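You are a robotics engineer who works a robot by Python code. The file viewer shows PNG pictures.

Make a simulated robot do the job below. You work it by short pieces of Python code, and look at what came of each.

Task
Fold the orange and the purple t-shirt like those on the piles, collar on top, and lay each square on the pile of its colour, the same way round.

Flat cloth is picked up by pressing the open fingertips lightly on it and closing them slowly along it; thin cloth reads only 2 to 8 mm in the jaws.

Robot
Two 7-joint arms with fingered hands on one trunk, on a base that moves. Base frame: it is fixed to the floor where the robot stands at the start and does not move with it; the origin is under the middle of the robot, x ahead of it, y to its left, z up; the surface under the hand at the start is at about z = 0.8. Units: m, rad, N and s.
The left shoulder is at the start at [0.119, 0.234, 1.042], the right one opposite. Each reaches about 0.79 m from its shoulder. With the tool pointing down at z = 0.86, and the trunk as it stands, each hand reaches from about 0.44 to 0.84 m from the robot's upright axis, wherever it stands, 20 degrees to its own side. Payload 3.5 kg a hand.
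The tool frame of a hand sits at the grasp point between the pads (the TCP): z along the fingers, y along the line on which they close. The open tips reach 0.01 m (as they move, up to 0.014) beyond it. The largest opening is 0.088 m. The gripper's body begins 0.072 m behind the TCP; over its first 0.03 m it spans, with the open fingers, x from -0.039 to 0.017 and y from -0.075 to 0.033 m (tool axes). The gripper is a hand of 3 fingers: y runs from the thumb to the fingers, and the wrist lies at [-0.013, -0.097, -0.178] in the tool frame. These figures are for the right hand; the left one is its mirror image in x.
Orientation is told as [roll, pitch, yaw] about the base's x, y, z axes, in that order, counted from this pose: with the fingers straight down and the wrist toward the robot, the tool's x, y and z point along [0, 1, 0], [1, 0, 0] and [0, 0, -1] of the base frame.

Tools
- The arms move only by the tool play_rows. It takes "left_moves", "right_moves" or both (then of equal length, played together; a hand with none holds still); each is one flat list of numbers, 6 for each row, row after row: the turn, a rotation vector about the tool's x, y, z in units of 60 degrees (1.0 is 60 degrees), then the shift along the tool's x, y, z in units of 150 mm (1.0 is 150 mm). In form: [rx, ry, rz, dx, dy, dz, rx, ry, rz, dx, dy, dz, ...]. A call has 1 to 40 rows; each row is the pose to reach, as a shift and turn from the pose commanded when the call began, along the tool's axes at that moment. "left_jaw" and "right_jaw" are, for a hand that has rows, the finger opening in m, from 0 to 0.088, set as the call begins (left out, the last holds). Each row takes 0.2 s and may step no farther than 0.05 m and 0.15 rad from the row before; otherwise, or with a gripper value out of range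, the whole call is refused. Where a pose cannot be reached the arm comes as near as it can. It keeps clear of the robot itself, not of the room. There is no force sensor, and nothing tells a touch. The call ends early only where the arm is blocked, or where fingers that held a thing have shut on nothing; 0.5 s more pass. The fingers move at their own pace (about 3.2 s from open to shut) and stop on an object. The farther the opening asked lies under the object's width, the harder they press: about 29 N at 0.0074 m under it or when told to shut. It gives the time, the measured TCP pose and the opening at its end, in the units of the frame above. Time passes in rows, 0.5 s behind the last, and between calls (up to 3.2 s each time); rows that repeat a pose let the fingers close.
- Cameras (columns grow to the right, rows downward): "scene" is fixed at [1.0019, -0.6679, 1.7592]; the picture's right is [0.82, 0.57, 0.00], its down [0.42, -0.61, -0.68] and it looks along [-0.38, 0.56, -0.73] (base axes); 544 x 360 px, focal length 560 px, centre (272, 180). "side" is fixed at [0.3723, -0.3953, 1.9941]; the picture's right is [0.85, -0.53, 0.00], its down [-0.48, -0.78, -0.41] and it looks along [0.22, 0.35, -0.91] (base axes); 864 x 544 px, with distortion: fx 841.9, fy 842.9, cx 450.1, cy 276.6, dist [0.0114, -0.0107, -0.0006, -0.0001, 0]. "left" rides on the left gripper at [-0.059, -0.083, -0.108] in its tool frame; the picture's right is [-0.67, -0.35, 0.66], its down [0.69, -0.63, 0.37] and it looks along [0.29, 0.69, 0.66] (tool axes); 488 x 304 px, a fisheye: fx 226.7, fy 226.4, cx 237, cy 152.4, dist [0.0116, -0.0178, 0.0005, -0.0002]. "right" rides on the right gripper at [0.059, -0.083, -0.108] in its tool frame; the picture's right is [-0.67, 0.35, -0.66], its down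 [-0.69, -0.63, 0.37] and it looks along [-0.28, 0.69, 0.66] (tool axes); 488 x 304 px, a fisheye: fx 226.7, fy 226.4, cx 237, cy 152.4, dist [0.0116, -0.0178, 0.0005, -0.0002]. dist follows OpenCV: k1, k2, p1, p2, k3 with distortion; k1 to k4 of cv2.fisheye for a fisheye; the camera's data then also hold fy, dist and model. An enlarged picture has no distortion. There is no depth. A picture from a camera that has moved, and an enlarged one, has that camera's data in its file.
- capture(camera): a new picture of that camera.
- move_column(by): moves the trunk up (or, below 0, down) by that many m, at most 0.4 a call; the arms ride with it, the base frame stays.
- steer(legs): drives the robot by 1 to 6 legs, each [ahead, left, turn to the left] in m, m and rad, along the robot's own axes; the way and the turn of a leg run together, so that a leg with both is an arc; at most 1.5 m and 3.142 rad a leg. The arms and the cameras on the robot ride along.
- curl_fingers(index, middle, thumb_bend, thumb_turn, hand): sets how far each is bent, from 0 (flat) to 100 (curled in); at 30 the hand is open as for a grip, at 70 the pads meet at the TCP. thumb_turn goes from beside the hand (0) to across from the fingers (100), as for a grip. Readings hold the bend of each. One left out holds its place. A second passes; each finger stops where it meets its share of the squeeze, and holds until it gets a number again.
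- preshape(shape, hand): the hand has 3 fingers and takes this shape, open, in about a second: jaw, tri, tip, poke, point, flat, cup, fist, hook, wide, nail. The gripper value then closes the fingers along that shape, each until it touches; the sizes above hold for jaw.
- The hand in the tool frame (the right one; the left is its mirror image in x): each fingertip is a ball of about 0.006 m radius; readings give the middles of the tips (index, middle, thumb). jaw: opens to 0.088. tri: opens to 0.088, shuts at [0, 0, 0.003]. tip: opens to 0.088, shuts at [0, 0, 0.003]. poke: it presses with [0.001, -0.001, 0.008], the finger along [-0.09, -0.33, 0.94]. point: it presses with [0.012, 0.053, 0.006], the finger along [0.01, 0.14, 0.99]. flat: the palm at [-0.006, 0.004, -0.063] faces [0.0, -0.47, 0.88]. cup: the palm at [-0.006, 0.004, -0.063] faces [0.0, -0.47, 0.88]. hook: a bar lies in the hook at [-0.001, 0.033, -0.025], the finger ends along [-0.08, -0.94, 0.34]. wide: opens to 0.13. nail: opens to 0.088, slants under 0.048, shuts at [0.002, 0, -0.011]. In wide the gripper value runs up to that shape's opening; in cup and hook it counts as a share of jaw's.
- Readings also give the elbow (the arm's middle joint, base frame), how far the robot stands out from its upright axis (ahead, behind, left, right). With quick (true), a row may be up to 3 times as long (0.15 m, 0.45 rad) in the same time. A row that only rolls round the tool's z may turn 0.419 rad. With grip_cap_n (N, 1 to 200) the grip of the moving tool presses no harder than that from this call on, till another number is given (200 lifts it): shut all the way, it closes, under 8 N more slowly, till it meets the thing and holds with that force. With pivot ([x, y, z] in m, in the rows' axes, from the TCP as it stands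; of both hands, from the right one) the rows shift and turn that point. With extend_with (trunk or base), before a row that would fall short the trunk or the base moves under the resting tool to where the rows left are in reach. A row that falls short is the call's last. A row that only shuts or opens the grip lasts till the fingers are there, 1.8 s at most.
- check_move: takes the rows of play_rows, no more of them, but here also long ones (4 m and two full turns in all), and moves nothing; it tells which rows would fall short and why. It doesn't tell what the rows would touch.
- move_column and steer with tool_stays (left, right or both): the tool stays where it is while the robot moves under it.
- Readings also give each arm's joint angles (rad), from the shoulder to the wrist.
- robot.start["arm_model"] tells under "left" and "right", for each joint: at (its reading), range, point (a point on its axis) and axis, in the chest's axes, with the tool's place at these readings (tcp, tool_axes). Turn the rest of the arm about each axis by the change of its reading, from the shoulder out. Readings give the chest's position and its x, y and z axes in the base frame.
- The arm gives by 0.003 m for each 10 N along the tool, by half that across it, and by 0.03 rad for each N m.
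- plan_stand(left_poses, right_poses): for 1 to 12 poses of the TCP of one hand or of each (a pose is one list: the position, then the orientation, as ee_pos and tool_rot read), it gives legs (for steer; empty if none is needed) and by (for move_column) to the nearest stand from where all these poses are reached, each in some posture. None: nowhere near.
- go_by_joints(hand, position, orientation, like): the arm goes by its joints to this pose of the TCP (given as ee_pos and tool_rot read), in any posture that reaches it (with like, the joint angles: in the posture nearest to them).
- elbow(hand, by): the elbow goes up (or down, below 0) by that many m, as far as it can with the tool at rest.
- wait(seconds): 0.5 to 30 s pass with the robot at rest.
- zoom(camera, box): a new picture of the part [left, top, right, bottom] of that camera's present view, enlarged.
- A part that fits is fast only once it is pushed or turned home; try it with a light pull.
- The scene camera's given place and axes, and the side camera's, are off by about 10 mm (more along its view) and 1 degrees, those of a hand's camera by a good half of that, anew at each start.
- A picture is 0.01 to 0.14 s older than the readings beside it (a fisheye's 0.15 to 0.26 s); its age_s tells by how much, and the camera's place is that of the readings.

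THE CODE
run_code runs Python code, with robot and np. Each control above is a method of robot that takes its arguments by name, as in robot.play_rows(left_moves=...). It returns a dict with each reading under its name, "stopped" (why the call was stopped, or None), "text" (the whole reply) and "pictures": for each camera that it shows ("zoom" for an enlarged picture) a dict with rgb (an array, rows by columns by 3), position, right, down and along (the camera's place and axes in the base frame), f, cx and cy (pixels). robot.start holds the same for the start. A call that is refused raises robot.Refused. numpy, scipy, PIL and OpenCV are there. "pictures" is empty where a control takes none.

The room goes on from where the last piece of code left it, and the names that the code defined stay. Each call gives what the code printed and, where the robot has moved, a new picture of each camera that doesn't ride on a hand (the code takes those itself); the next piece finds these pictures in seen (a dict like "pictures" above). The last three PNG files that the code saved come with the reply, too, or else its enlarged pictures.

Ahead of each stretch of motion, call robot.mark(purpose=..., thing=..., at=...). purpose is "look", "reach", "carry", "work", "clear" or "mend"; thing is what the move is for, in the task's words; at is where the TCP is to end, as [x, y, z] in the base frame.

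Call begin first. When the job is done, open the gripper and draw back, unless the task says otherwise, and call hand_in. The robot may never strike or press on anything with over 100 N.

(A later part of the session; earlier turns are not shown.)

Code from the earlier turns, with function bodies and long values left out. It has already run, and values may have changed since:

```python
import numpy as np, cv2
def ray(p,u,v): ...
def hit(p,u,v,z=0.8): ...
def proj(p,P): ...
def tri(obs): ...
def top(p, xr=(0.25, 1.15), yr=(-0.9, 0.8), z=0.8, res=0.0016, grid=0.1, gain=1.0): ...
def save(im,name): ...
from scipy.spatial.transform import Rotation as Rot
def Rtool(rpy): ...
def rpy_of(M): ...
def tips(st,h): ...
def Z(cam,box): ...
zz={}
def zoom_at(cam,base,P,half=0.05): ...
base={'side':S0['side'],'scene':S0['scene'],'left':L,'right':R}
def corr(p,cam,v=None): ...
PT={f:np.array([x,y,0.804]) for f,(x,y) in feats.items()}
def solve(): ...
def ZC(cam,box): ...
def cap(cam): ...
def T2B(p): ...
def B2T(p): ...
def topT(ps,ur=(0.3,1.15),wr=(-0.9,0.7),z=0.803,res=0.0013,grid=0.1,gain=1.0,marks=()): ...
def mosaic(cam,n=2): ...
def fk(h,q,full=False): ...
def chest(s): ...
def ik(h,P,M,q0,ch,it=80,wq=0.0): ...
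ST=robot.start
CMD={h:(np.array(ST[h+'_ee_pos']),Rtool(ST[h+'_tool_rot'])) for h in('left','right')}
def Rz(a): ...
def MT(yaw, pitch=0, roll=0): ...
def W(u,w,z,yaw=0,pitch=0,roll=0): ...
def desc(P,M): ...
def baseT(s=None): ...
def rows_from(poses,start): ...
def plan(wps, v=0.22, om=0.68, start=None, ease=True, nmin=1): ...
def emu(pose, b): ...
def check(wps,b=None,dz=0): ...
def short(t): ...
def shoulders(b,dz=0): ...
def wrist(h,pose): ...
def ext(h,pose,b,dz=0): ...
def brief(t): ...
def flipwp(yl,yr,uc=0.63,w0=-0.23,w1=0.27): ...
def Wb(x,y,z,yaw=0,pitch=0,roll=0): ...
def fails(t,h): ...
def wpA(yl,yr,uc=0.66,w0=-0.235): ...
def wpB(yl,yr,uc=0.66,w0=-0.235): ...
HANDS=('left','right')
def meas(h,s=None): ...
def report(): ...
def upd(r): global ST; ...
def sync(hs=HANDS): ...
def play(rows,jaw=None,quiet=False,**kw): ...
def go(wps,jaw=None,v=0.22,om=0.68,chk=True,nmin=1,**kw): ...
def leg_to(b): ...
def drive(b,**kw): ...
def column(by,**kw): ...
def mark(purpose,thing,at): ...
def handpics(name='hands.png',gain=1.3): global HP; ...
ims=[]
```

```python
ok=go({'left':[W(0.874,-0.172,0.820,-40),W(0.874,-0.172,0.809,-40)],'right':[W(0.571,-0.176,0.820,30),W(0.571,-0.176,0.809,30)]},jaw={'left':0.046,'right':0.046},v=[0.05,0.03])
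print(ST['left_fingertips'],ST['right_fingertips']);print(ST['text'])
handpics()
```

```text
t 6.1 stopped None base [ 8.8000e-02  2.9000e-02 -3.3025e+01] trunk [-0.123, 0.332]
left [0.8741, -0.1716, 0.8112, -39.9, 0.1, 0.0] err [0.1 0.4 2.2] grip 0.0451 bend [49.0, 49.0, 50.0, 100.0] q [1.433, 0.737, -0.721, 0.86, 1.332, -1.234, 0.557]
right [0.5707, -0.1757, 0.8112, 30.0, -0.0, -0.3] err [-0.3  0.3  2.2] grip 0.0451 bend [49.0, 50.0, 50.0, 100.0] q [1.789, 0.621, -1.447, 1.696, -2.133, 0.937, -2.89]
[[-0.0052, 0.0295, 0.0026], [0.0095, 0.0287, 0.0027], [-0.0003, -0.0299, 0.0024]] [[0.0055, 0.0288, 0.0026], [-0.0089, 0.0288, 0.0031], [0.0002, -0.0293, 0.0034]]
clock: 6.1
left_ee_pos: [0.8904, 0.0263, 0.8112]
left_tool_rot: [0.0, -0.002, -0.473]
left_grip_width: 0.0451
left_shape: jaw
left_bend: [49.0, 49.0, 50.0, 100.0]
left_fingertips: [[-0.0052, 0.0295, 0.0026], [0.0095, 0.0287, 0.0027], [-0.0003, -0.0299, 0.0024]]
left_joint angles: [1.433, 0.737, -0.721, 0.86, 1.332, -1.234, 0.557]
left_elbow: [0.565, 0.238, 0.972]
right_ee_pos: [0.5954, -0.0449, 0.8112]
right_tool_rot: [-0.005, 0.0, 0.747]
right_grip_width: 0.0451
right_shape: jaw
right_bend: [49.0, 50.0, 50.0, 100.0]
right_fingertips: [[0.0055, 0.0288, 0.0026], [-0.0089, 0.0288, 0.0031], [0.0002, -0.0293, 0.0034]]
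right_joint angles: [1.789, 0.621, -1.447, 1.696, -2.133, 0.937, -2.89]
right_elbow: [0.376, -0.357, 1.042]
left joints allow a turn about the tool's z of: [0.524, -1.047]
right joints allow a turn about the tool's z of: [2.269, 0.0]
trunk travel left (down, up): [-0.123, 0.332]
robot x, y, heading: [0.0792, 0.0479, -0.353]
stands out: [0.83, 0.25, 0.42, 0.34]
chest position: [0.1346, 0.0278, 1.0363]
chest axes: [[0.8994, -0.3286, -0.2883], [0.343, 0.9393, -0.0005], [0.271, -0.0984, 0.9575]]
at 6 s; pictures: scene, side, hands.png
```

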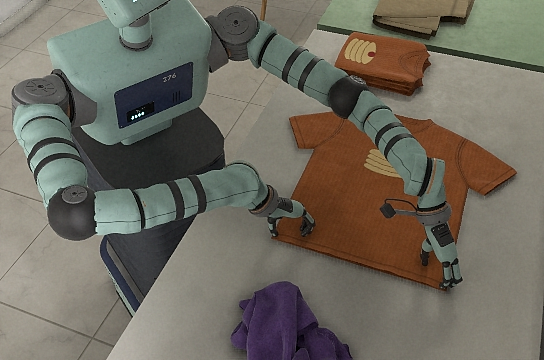

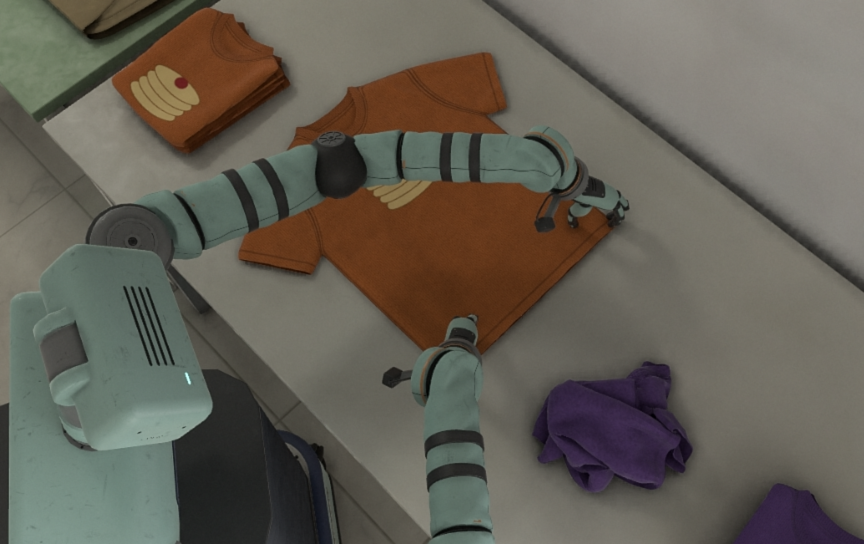

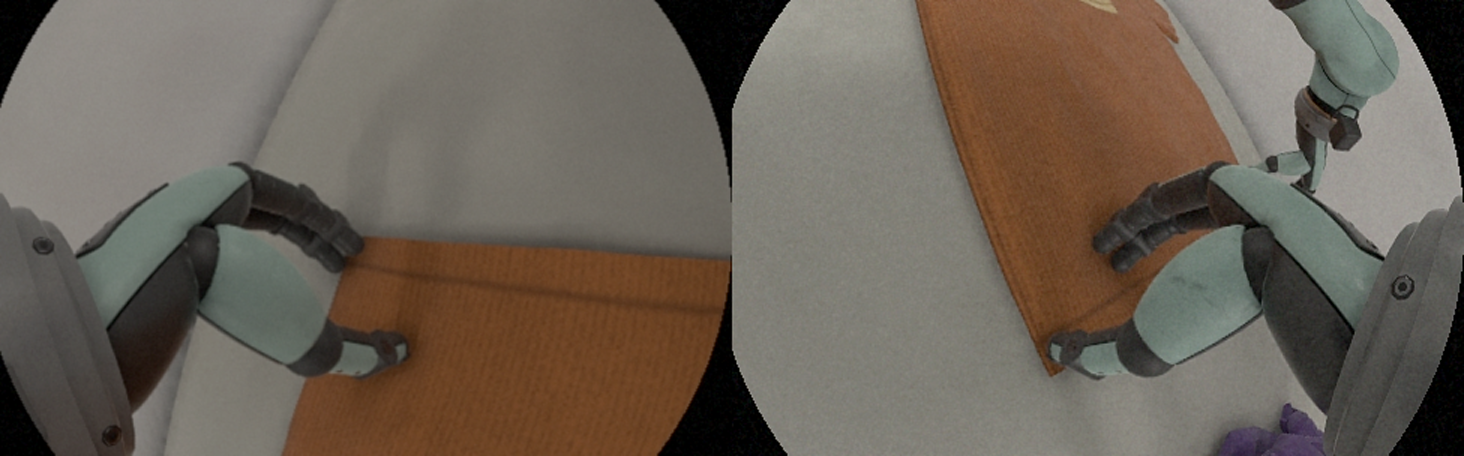

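```python
def grip(jaw,n=1,**kw): return play({h:[CMD[h]]*n for h in jaw},jaw,**kw)
grip({'left':0.0,'right':0.0})
print(ST['left_fingertips'],ST['right_fingertips'])
def tcpzoom(name='a.png',hs=HANDS,half=60,gain=1.4):
    ims=[]
    for h in hs:
        b=dict(base[h]);c=(232,200) if h=='left' else (256,200)
        z=ZC(h,[c[0]-half,c[1]-half,c[0]+half,c[1]+half]);im=(255*(z['rgb']/255.)**(1/gain)).astype(np.uint8)
        ims.append(cv2.resize(im,(488,488)))
    save(np.hstack(ims),name)
tcpzoom()
```

```text
t 9.2 stopped None base [ 8.8000e-02  2.9000e-02 -3.3025e+01] trunk [-0.123, 0.332]
left [0.8732, -0.1718, 0.8112, -40.0, -0.0, -0.1] err [-0.8  0.2  2.2] grip 0.0 bend [71.0, 71.0, 66.0, 100.0] q [1.433, 0.737, -0.721, 0.864, 1.333, -1.237, 0.56]
right [0.5714, -0.1758, 0.8121, 30.0, 0.3, -0.1] err [0.4 0.2 3.1] grip 0.0 bend [66.0, 68.0, 70.0, 100.0] q [1.787, 0.621, -1.443, 1.695, -2.128, 0.934, -2.896]
[[-0.0049, 0.0016, 0.0023], [0.0085, 0.0003, 0.0046], [-0.0004, -0.0121, 0.0033]] [[0.0053, 0.0105, 0.0037], [-0.009, 0.0073, 0.0041], [0.0012, -0.0006, 0.0032]]
at 9 s; pictures: scene, side, a.png
```

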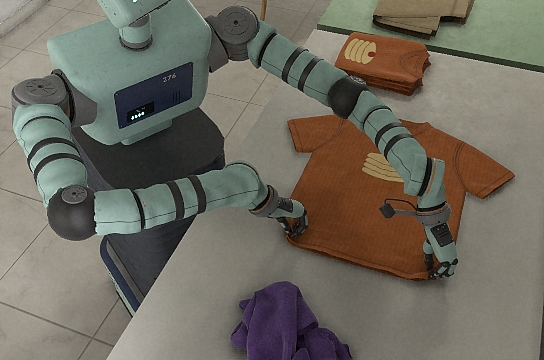

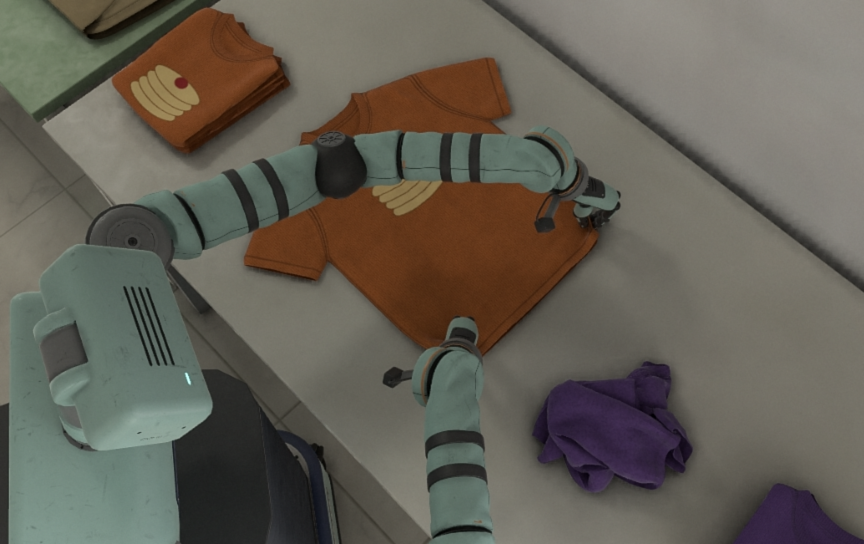

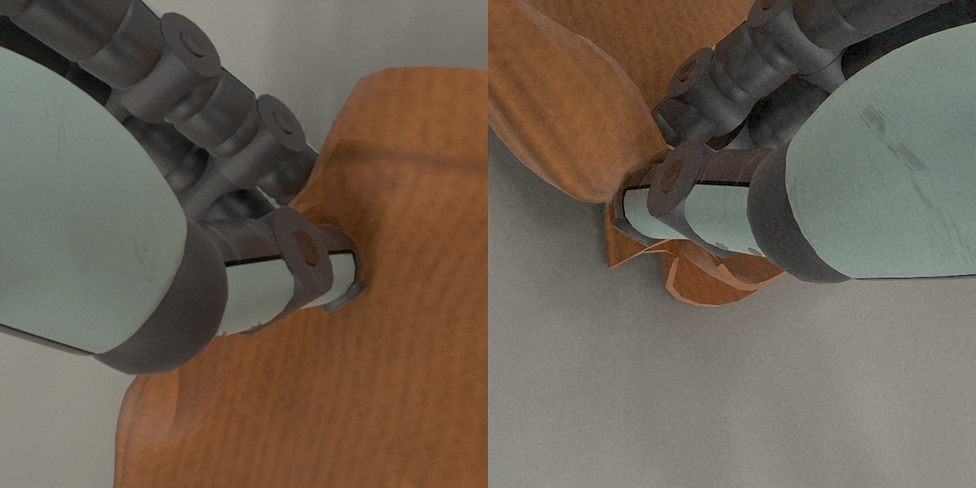

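```python
mark('work','orange t-shirt',[0.868,-0.15,0.93])
ok=go({'left':[W(0.872,-0.171,0.835,-40),W(0.868,-0.15,0.93,-40,8)],'right':[W(0.572,-0.175,0.835,29),W(0.568,-0.152,0.93,24,10)]},v=[0.06,0.15])
tcpzoom(half=80)
```

```text
t 11.7 stopped None base [ 8.8000e-02  2.9000e-02 -3.3025e+01] trunk [-0.123, 0.332]
left [0.8663, -0.1496, 0.9318, -39.9, 7.8, -0.2] err [-1.7  0.4  1.8] grip 0.0 bend [71.0, 71.0, 66.0, 100.0] q [1.457, 0.932, -0.635, 1.189, 1.396, -1.398, 0.733]
right [0.5676, -0.1515, 0.9306, 24.1, 9.9, -0.0] err [-0.4  0.5  0.6] grip 0.0 bend [65.0, 69.0, 70.0, 100.0] q [1.922, 0.707, -1.299, 1.871, -2.241, 1.047, -2.639]
at 12 s; pictures: scene, side, a.png
```

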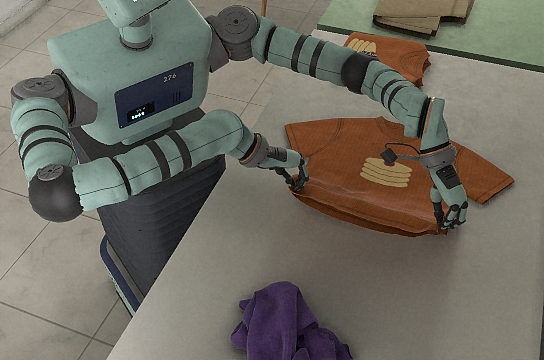

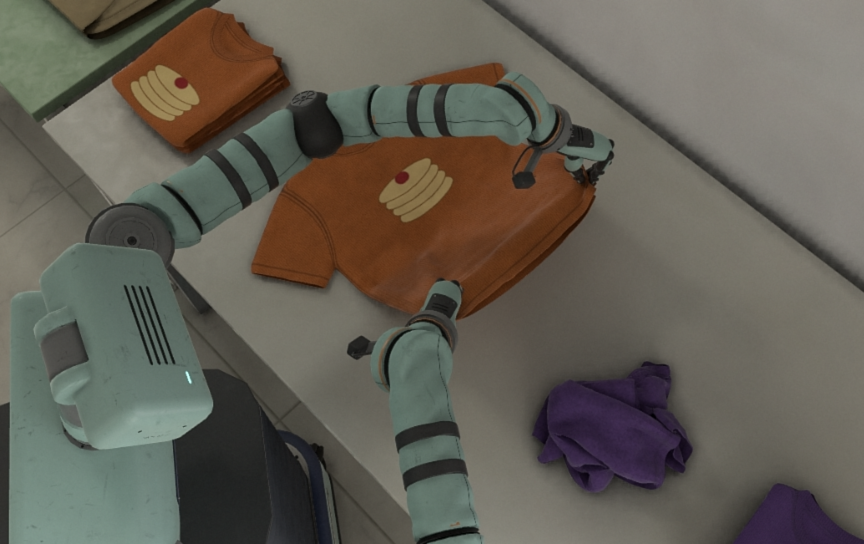

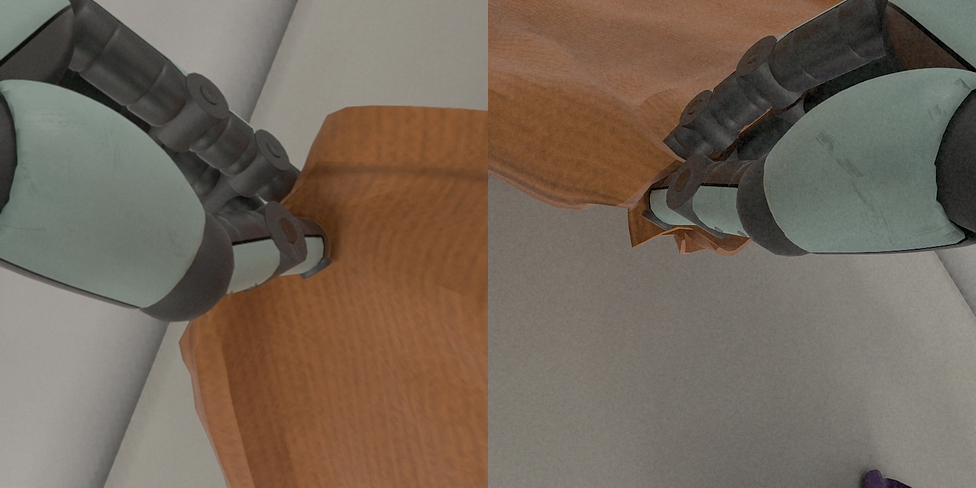

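```python
mark('work','orange t-shirt',[0.81,-0.225,1.305])
ok=go({'left':[W(0.855,-0.13,1.08,-40,24),W(0.825,-0.18,1.24,-40,45),W(0.81,-0.225,1.305,-40,55)],'right':[W(0.555,-0.13,1.08,18,24),W(0.525,-0.18,1.24,15,43),W(0.51,-0.225,1.305,15,50)]},v=0.2)
handpics()
```

```text
t 15.4 stopped None base [ 8.8000e-02  2.9000e-02 -3.3025e+01] trunk [-0.123, 0.332]
left [0.807, -0.2255, 1.3072, -39.9, 55.1, -0.0] err [-3.  -0.5  2.2] grip 0.0 bend [71.0, 71.0, 66.0, 100.0] q [1.922, 0.867, -0.536, 1.253, 0.925, -1.19, 0.888]
right [0.5079, -0.2245, 1.3067, 15.0, 49.9, 0.0] err [-2.1  0.5  1.7] grip 0.0 bend [65.0, 69.0, 70.0, 100.0] q [2.206, 1.11, -0.836, 1.864, -2.136, 1.038, -2.581]
at 16 s; pictures: scene, side, hands.png
```

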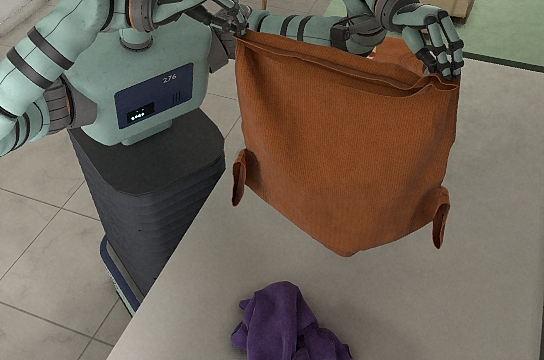

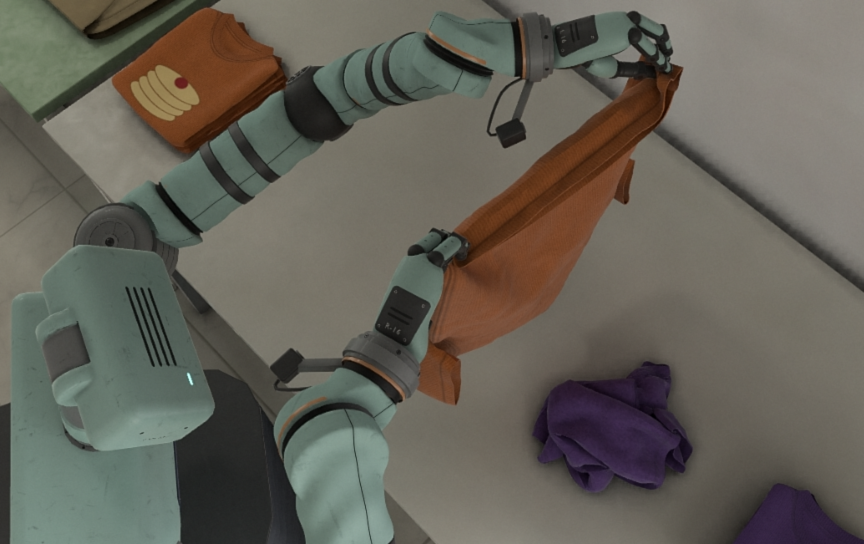

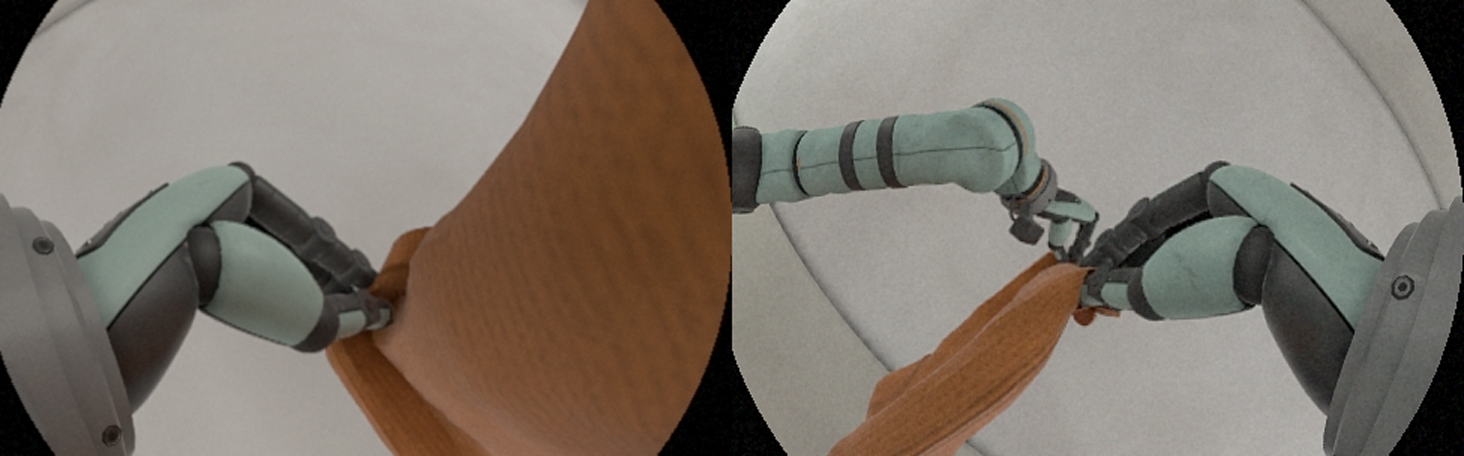

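```python
def plane_view(p,origin,ex,ey,xr,yr,res=0.001,grid=0.05,gain=1.2):
    # origin, ex, ey in the table frame; picture right = ex, up = ey
    xs=np.arange(xr[0],xr[1],res);ys=np.arange(yr[1],yr[0],-res);X,Y=np.meshgrid(xs,ys)
    P=T2B(np.array(origin)+X[...,None]*np.array(ex)+Y[...,None]*np.array(ey))
    im=np.zeros(X.shape+(3,),np.uint8)
    for q in ([p] if isinstance(p,dict) else p):
        uv=proj(q,P).astype(np.float32);H,Wd=q['rgb'].shape[:2]
        m=(uv[...,0]>=1)&(uv[...,0]<Wd-2)&(uv[...,1]>=1)&(uv[...,1]<H-2)
        a=cv2.remap(q['rgb'],uv[...,0],uv[...,1],cv2.INTER_CUBIC);im[m]=a[m]
    im=(255*(im/255.)**(1/gain)).astype(np.uint8);ov=im.copy()
    for x in np.arange(np.ceil(xr[0]/grid)*grid,xr[1],grid):
        c=int((x-xr[0])/res);cv2.line(ov,(c,0),(c,im.shape[0]),(255,255,255),1)
        for I in(im,ov):cv2.putText(I,f'{x:.2f}',(c+2,12),0,0.4,(255,255,0),1)
    for y in np.arange(np.ceil(yr[0]/grid)*grid,yr[1],grid):
        r=int((yr[1]-y)/res);cv2.line(ov,(0,r),(im.shape[1],r),(255,255,255),1)
        for I in(im,ov):cv2.putText(I,f'{y:.2f}',(2,r-2),0,0.4,(255,255,0),1)
    return cv2.addWeighted(im,0.75,ov,0.25,0)
Mc=mosaic('scene',3)
save(plane_view(Mc,[0,-0.225,0],[1,0,0],[0,0,1],(0.35,1.0),(0.72,1.36)),'a.png')
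save(ZC('scene',[210,130,470,290])['rgb'],'b.png')
save(ZC('side',[380,150,700,430])['rgb'],'c.png')
```

```text
at 19 s; pictures: a.png, b.png, c.png
```

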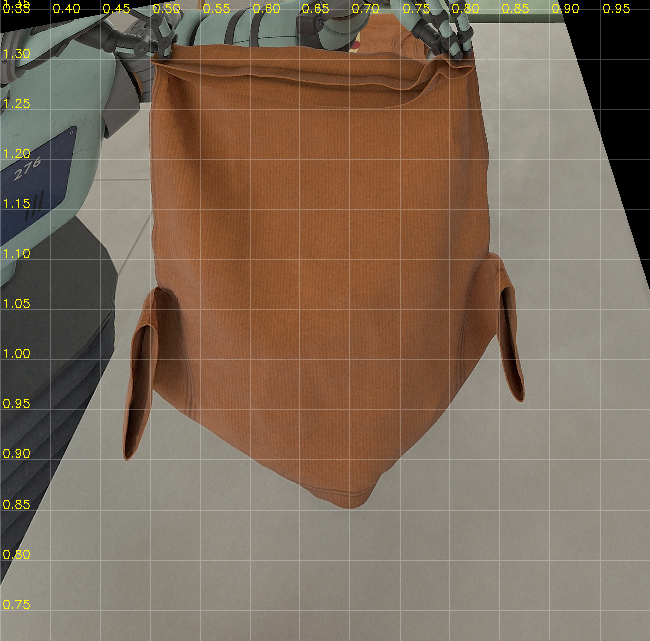

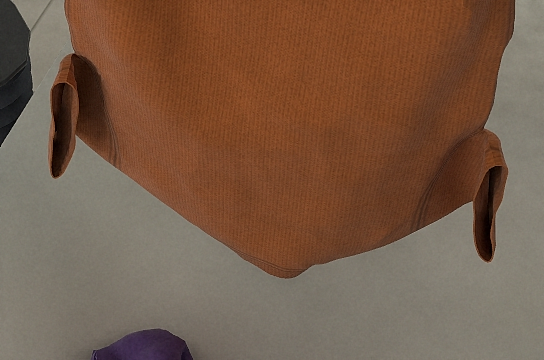

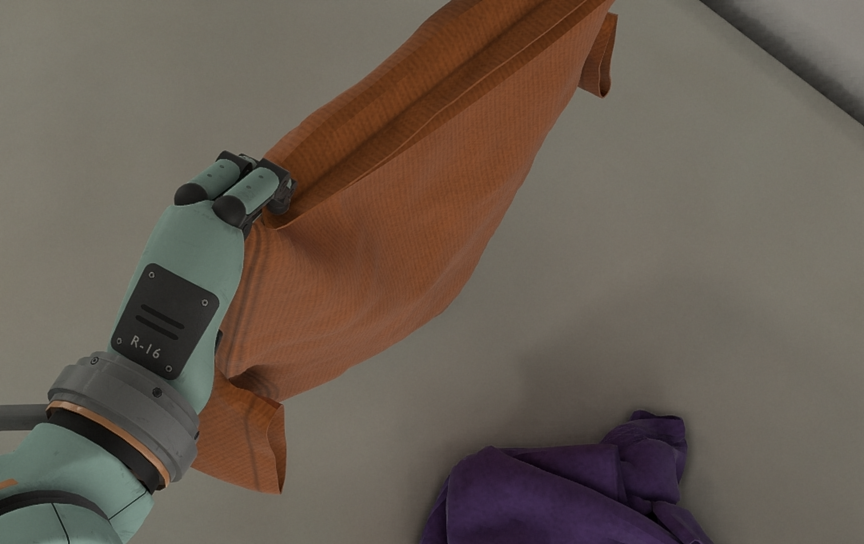

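```python
mark('work','orange t-shirt',[0.81,0.0,1.06])
l=[W(0.811,-0.205,1.27,-40,52),W(0.811,-0.11,1.165,-40,44),W(0.811,0.0,1.06,-40,36)]
r=[W(0.509,-0.205,1.27,16,47),W(0.509,-0.11,1.165,24,38),W(0.509,0.0,1.06,33,27)]
ok=go({'left':l,'right':r},v=0.16)
Ms=mosaic('side');Mc=mosaic('scene',3)
save(topT(Mc,(0.3,1.05),(-0.55,0.5)),'t_scene.png')
```

```text
t 22.5 stopped None base [ 8.8000e-02  2.9000e-02 -3.3025e+01] trunk [-0.123, 0.332]
left [0.8082, 0.0002, 1.0623, -40.2, 35.8, 0.1] err [-2.8  0.2  2.3] grip 0.0 bend [71.0, 71.0, 66.0, 100.0] q [0.817, 1.648, -0.147, 1.908, 1.335, -0.864, 0.895]
right [0.5073, 0.0012, 1.0621, 33.0, 27.1, 0.0] err [-1.7  1.2  2.1] grip 0.0 bend [66.0, 70.0, 70.0, 100.0] q [2.155, 0.545, -1.117, 2.032, -2.45, 1.127, -2.292]
at 23 s; pictures: scene, side, t_scene.png
```

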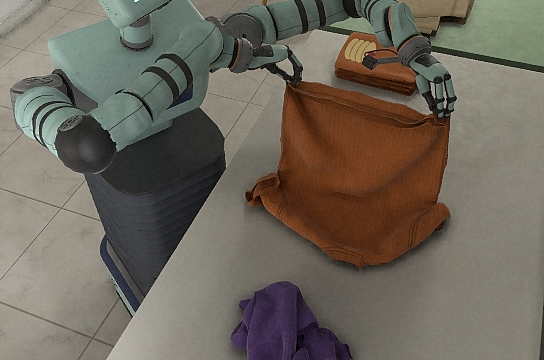

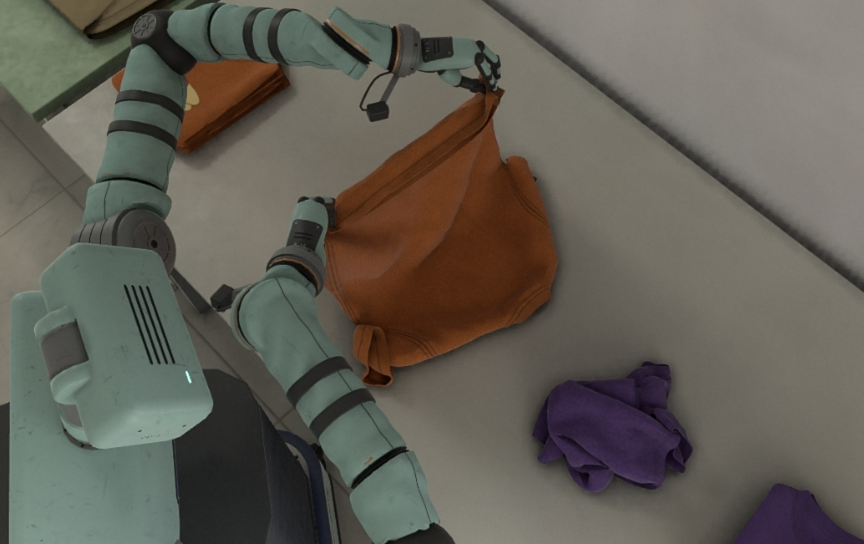

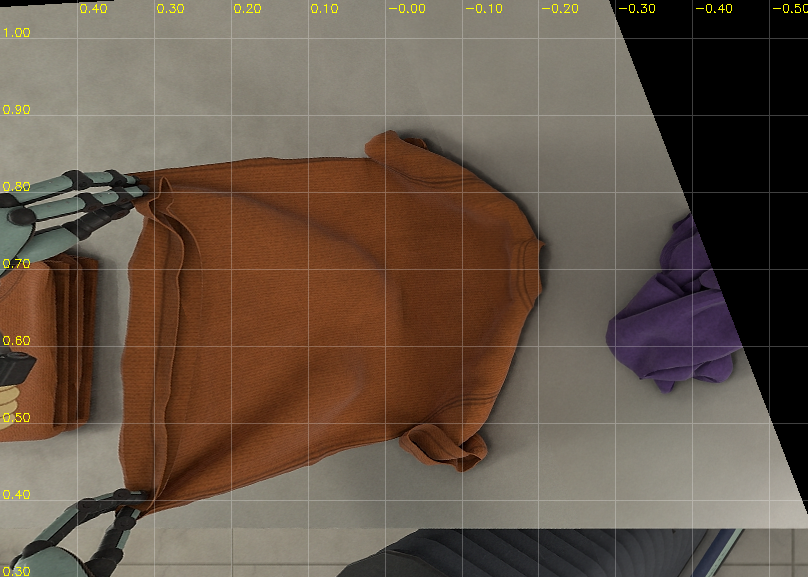

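```python
mark('work','orange t-shirt',[0.811,0.30,0.825])
keep=dict(CMD)
drive((0.075,0.15,-9),tool_stays='both')
l=[W(0.812,0.10,0.985,-42,30),W(0.812,0.20,0.905,-45,24),W(0.812,0.29,0.835,-48,20)]
r=[W(0.508,0.10,0.985,42,17),W(0.508,0.20,0.905,52,6),W(0.508,0.29,0.835,58,0)]
ok=go({'left':l,'right':r},v=0.16)
Ms=mosaic('side');Mc=mosaic('scene',3)
save(topT(Mc,(0.3,1.05),(-0.45,0.5),res=0.001),'t_scene.png')
```

```text
t 26.8 stopped None base [ 0.07   0.146 -8.961] trunk [-0.123, 0.332]
left [0.8078, -0.0031, 1.0628, -40.3, 36.0, 0.2] err [0. 0. 0.] grip 0.0 bend [71.0, 71.0, 66.0, 100.0] q [1.705, 0.522, -0.689, 1.218, 1.025, -1.011, 0.728]
right [0.5066, -0.0029, 1.0618, 33.0, 26.9, 0.0] err [0. 0. 0.] grip 0.0 bend [66.0, 70.0, 70.0, 100.0] q [1.862, 1.518, -0.949, 2.452, -2.14, 1.025, -2.428]
t 30.1 stopped None base [ 0.07   0.146 -8.961] trunk [-0.123, 0.332]
left [0.8123, 0.2918, 0.8342, -47.9, 20.3, -0.2] err [ 0.3  1.8 -0.8] grip 0.0 bend [71.0, 71.0, 66.0, 100.0] q [1.08, 0.995, -0.517, 1.326, 1.772, -0.929, -0.192]
right [0.5081, 0.2917, 0.8342, 58.1, -0.1, -0.1] err [ 0.1  1.7 -0.8] grip 0.0 bend [65.0, 71.0, 70.0, 100.0] q [1.934, 0.286, -1.428, 1.696, -2.299, 1.091, -2.611]
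at 30 s; pictures: scene, side, t_scene.png
```

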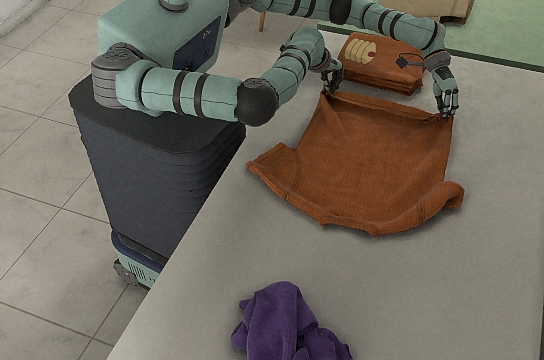

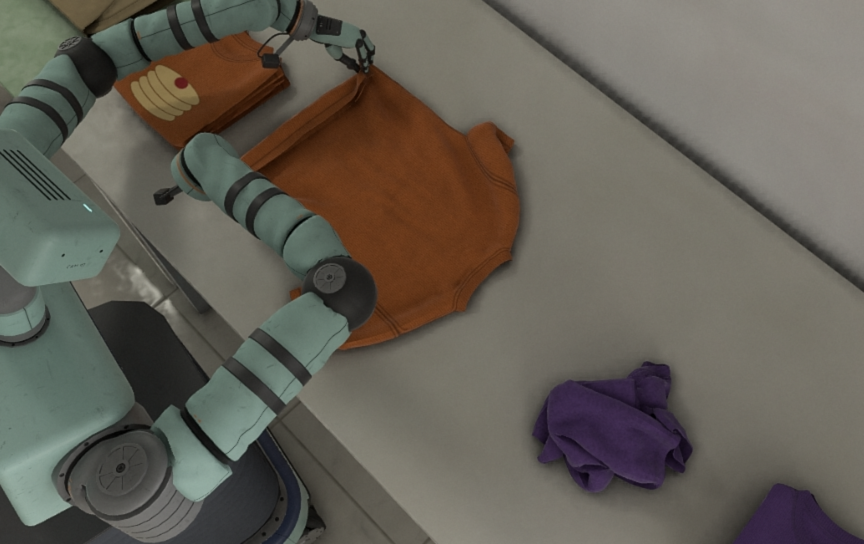

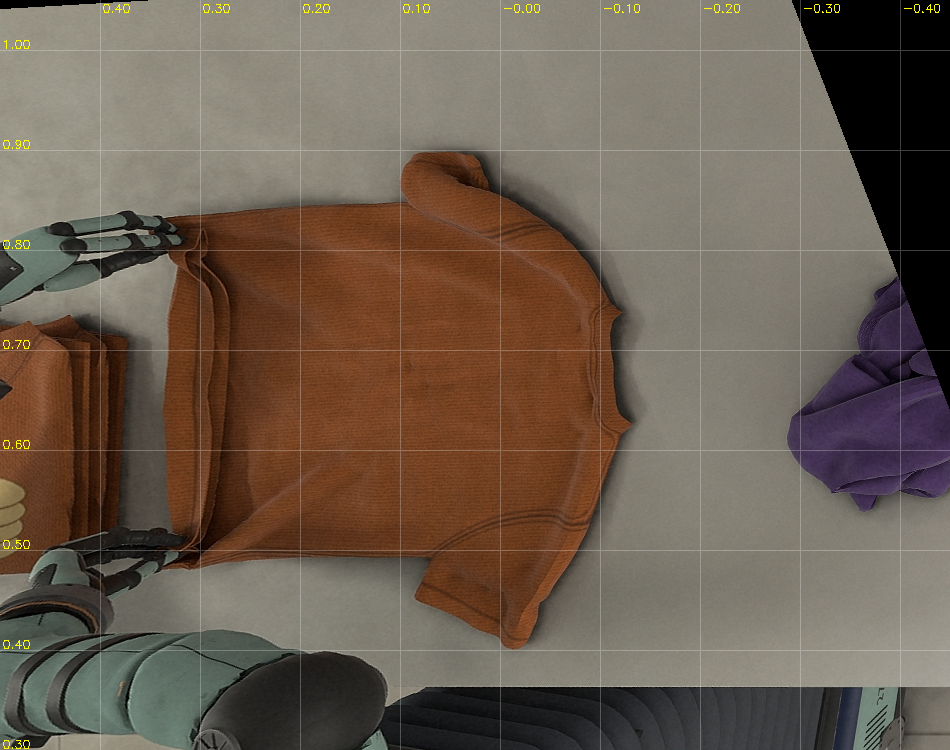

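```python
def tilt(pose,axisT,deg,d=(0,0,0)):
    return (pose[0]+T2B(np.array(d,float)),Rot.from_rotvec(T2B(np.array(axisT,float))*np.radians(deg)).as_matrix()@pose[1])
for a in(30,45,60):
    wp={h:[tilt(CMD[h],[1,0,0],-a*f,(0,0.008*f,0)) for f in(0.5,1)] for h in HANDS}
    print(a,B2T(wp['left'][1][1][:,2]).round(2),B2T(wp['right'][1][1][:,2]).round(2),brief(check(wp)))
def zoomT(cam,u,w,z=0.81,half=0.1):
    return corr(zoom_at(cam,corr(base[cam],cam) if cam in('side','scene') else cap(cam),T2B([u,w,z]),half),cam)
def bright(im,g=1.3): return (255*(im/255.)**(1/g)).astype(np.uint8)
save(bright(zoomT('side',0.75,0.27,0.82,0.09)['rgb']),'a.png');save(bright(zoomT('side',0.85,0.03,0.82,0.08)['rgb']),'b.png')
handpics()
```

```text
30 [ 0.23 -0.69 -0.69] [-0.   -0.5  -0.87] right row 2 [row 2: the arm would meet the robot's body] 0.002 0.157
45 [ 0.23 -0.84 -0.48] [-0.   -0.71 -0.71] right row 2 [row 2: the arm would meet the robot's body] 0.004 0.419
60 [ 0.23 -0.94 -0.25] [ 0.   -0.87 -0.5 ] right row 1, 2 [row 1: the arm would meet the robot's body] 0.001 0.14
at 30 s; pictures: scene, side, a.png, b.png, hands.png
```

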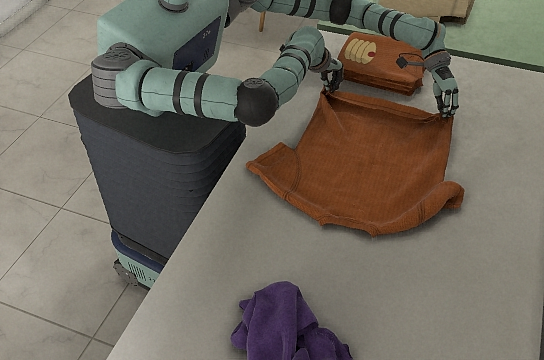

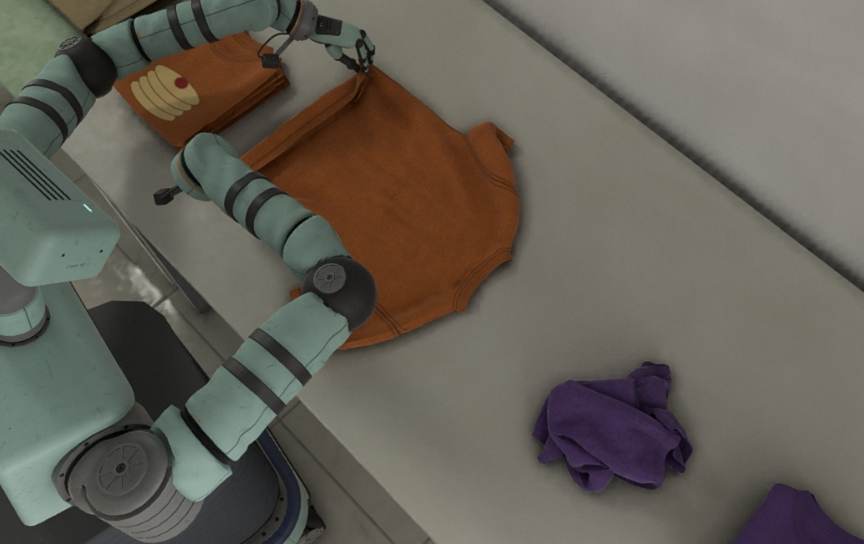

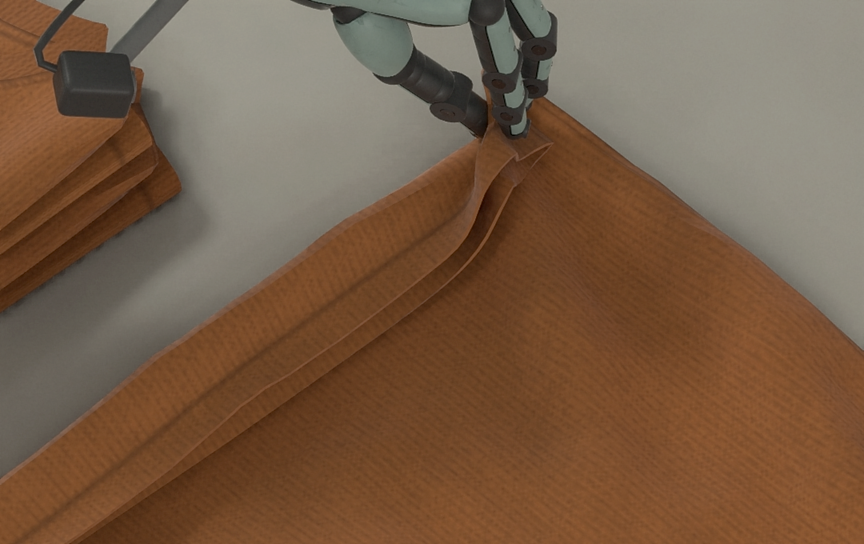

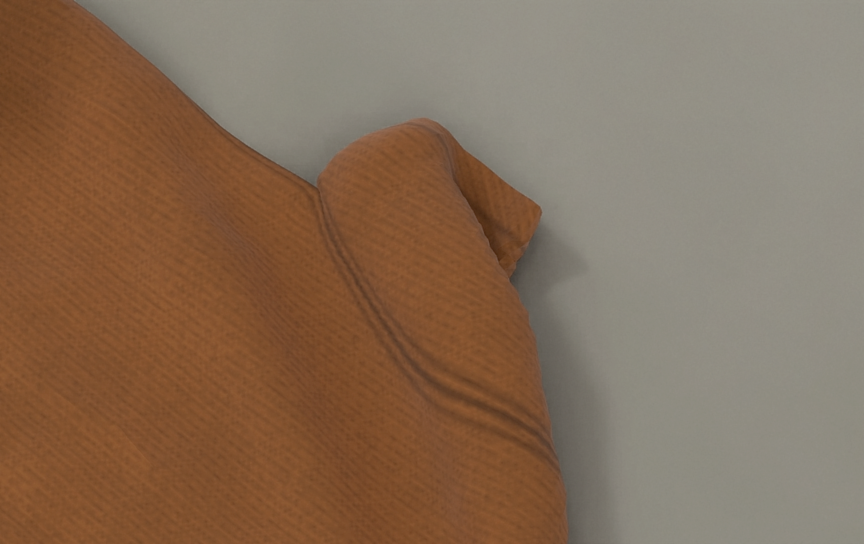

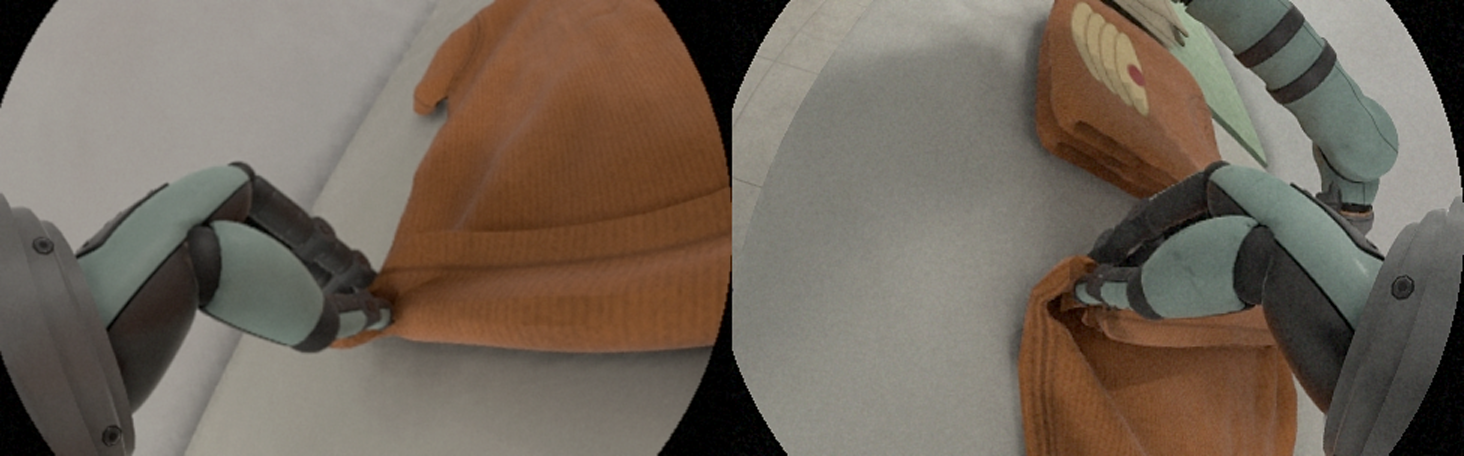

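```python
wp={'left':[tilt(CMD['left'],[1,0,0],-40,(0.002,0.0,0.0))],'right':[tilt(CMD['right'],[1,0,0],-16,(-0.002,0.0,-0.004))]}
ok=go(wp)
if ok:
    mark('clear','orange t-shirt',[0.81,0.30,0.92])
    grip({'left':0.045,'right':0.045})
    ok=go({'left':[W(0.812,0.305,0.87,-48,40,-20),W(0.80,0.32,0.93,-40,15,-5)],'right':[W(0.506,0.295,0.87,56,-8,-6),W(0.50,0.22,0.95,45,0)]},v=0.18)
Ms=mosaic('side');Mc=mosaic('scene',3)
save(topT(Mc,(0.3,1.05),(-0.45,0.5),res=0.001),'t_scene.png')
```

```text
STOPPED clock: 31.8
left_ee_pos: [0.7287, 0.4659, 0.8362]
left_tool_rot: [-0.398, -0.62, -0.391]
left_grip_width: 0.0
left_shape: jaw
left_bend: [71.0, 71.0, 66.0, 100.0]
left_fingertips: [[-0.0049, 0.0016, 0.0023], [0.0085, 0.0003, 0.0046], [-0.0011, -0.0112, 0.0035]]
left_joint angles: [0.922, 0.855, -0.255, 1.203, 2.124, -0.88, -0.466]
left_elbow: [0.311, 0.605, 0.884]
right_ee_pos: [0.43, 0.3961, 0.8322]
right_tool_rot: [-0.094, 0.147, 1.227]
right_grip_width: 0.0
right_shape: jaw
right_bend: [65.0, 71.0, 70.0, 100.0]
right_fingertips: [[0.0046, 0.0121, 0.0032], [-0.0091, 0.0042, 0.0025], [0.002, -0.0002, 0.001]]
right_joint angles: [2.046, 0.204, -1.478, 1.592, -2.187, 1.204, -2.719]
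right_elbow: [0.45, 0.053, 1.082]
left joints allow a turn about the tool's z of: [0.698, -0.349]
right joints allow a turn about the tool's z of: [0.524, -0.175]
trunk travel left (down, up): [-0.123, 0.332]
robot x, y, heading: [0.0356, 0.158, 0.067]
stands out: [0.74, 0.25, 0.5, 0.31]
chest position: [0.0987, 0.1672, 1.0357]
chest axes: [[0.955, 0.0643, -0.2896], [-0.0676, 0.9977, -0.0015], [0.2888, 0.021, 0.9572]]
stopped in row 6 (left hand): the arm was blocked; the commanded pose is now the measured one
t 31.8 stopped stopped in row 6 (left hand): the arm was blocked; the commanded pose is now the measured one base [ 0.07   0.146 -8.961] trunk [-0.123, 0.332]
left [0.8138, 0.2929, 0.8362, -35.2, 35.5, -22.8] err [0. 0. 0.] grip 0.0 bend [71.0, 71.0, 66.0, 100.0] q [0.922, 0.855, -0.255, 1.203, 2.124, -0.88, -0.466]
right [0.5071, 0.291, 0.8322, 57.5, -8.4, -5.4] err [0. 0. 0.] grip 0.0 bend [65.0, 71.0, 70.0, 100.0] q [2.046, 0.204, -1.478, 1.592, -2.187, 1.204, -2.719]
at 32 s; pictures: scene, side, t_scene.png
```

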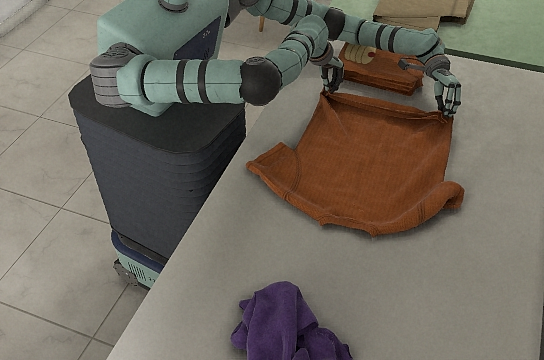

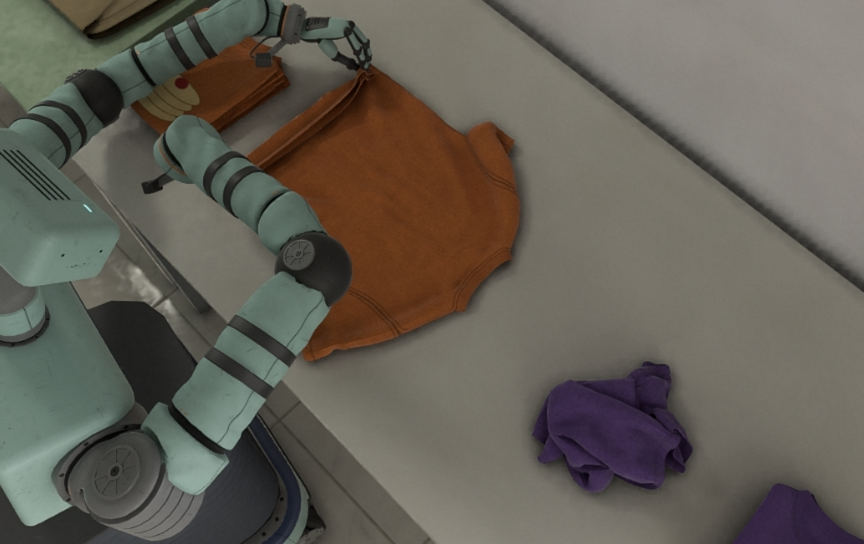

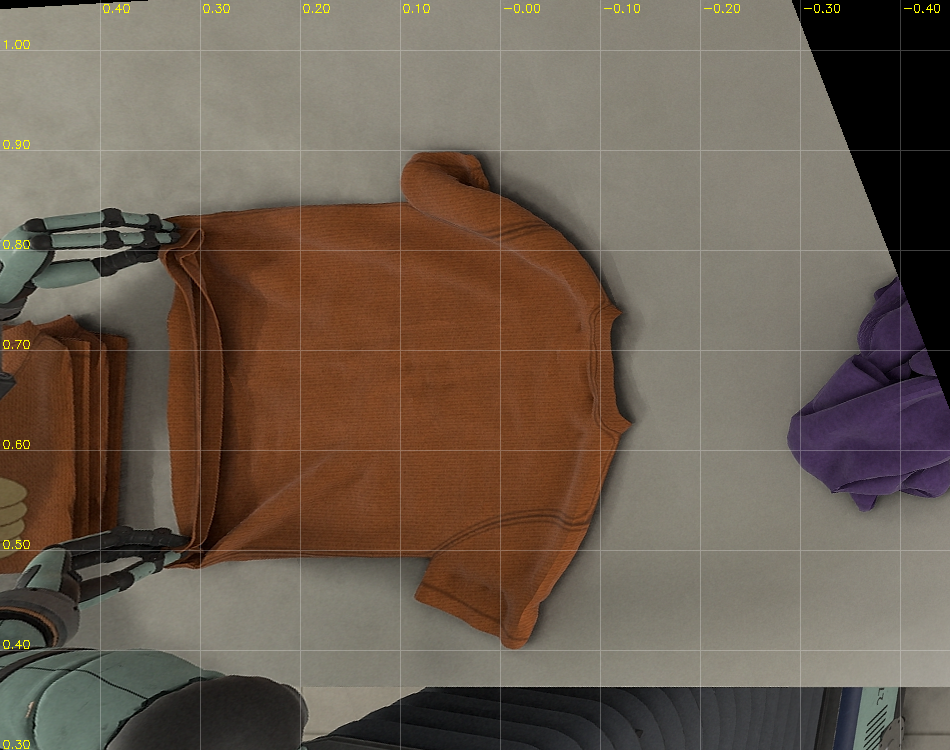

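```python
def ik2(h,P,M,q0,ch,it=60):
    return ik(h,P,M,q0,ch,it)
def predict(h,poses,q0=None,ch=None):
    q=np.array(ST[h+'_joint angles'] if q0 is None else q0);ch=ch or chest(ST);out=[]
    for P,M in poses:
        q,e=ik(h,P,M,q,ch);pts=fk(h,q,True)[2];out.append((q.copy(),B2T(ch[0]+pts@ch[1].T),e))
    return out
# replay: second half of lay-down, left
s0={'left':W(0.8078,-0.0031,1.0628,-40.3,36)}
rows=plan({'left':[W(0.812,0.10,0.985,-42,30),W(0.812,0.20,0.905,-45,24),W(0.812,0.29,0.835,-48,20)]},0.16,start=s0)['left']
o=predict('left',rows,[1.705,0.522,-0.689,1.218,1.025,-1.011,0.728]);print(o[-1][0].round(3),o[-1][1][3].round(3),'actual [1.08, 0.995, -0.517, 1.326, 1.772, -0.929, -0.192]')
s0={'left':W(0.812,0.29,0.835,-48,20)}
rows=plan({'left':[tilt(s0['left'],[1,0,0],-40)]},start=s0)['left']
for q,p,e in predict('left',rows,[1.08,0.995,-0.517,1.326,1.772,-0.929,-0.192]): print(q.round(2),p[3].round(3),p[5].round(3))
s0={'right':W(0.5066,-0.0029,1.0618,33,27)}
rows=plan({'right':[W(0.508,0.10,0.985,42,17),W(0.508,0.20,0.905,52,6),W(0.508,0.29,0.835,58,0)]},0.16,start=s0)['right']
o=predict('right',rows,[1.862,1.518,-0.949,2.452,-2.14,1.025,-2.428]);print(o[-1][0].round(3),'actual [1.934, 0.286, -1.428, 1.696, -2.299, 1.091, -2.611]')
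print(B2T(ST['left_elbow']))
print(robot.check_move(left_moves=[0,0,0,0,0,-0.1]).keys())
save(bright(ZC('side',[0,0,400,252])['rgb']),'a.png')
```

```text
[ 1.101  0.99  -0.547  1.3    1.783 -0.921 -0.205] [0.46  0.53  0.936] actual [1.08, 0.995, -0.517, 1.326, 1.772, -0.929, -0.192]
[ 1.07  0.97 -0.5   1.29  1.81 -0.92 -0.22] [0.457 0.529 0.928] [0.72  0.418 0.963]
[ 1.03  0.95 -0.44  1.26  1.9  -0.88 -0.28] [0.452 0.529 0.917] [0.72  0.43  0.949]
[ 0.98  0.91 -0.37  1.23  2.   -0.86 -0.36] [0.446 0.527 0.903] [0.719 0.442 0.932]
[ 0.94  0.86 -0.3   1.2   2.1  -0.86 -0.45] [0.441 0.521 0.888] [0.719 0.452 0.914]
[ 0.91  0.8  -0.21  1.15  2.21 -0.89 -0.55] [0.436 0.512 0.872] [0.718 0.46  0.893]
[ 0.89  0.73 -0.12  1.09  2.32 -0.94 -0.66] [0.434 0.499 0.858] [0.719 0.467 0.871]
[ 0.88  0.7  -0.08  1.05  2.38 -0.98 -0.71] [0.434 0.492 0.852] [0.72  0.469 0.859]
[ 1.916  0.29  -1.419  1.688 -2.299  1.093 -2.63 ] actual [1.934, 0.286, -1.428, 1.696, -2.299, 1.091, -2.611]
[0.43730829 0.52106378 0.884     ]
dict_keys(['stopped', 'text', 'every row is in reach', 'left fingertips at the last pose, as now bent (base frame)', 'pictures'])
at 32 s; pictures: scene, side, a.png
```

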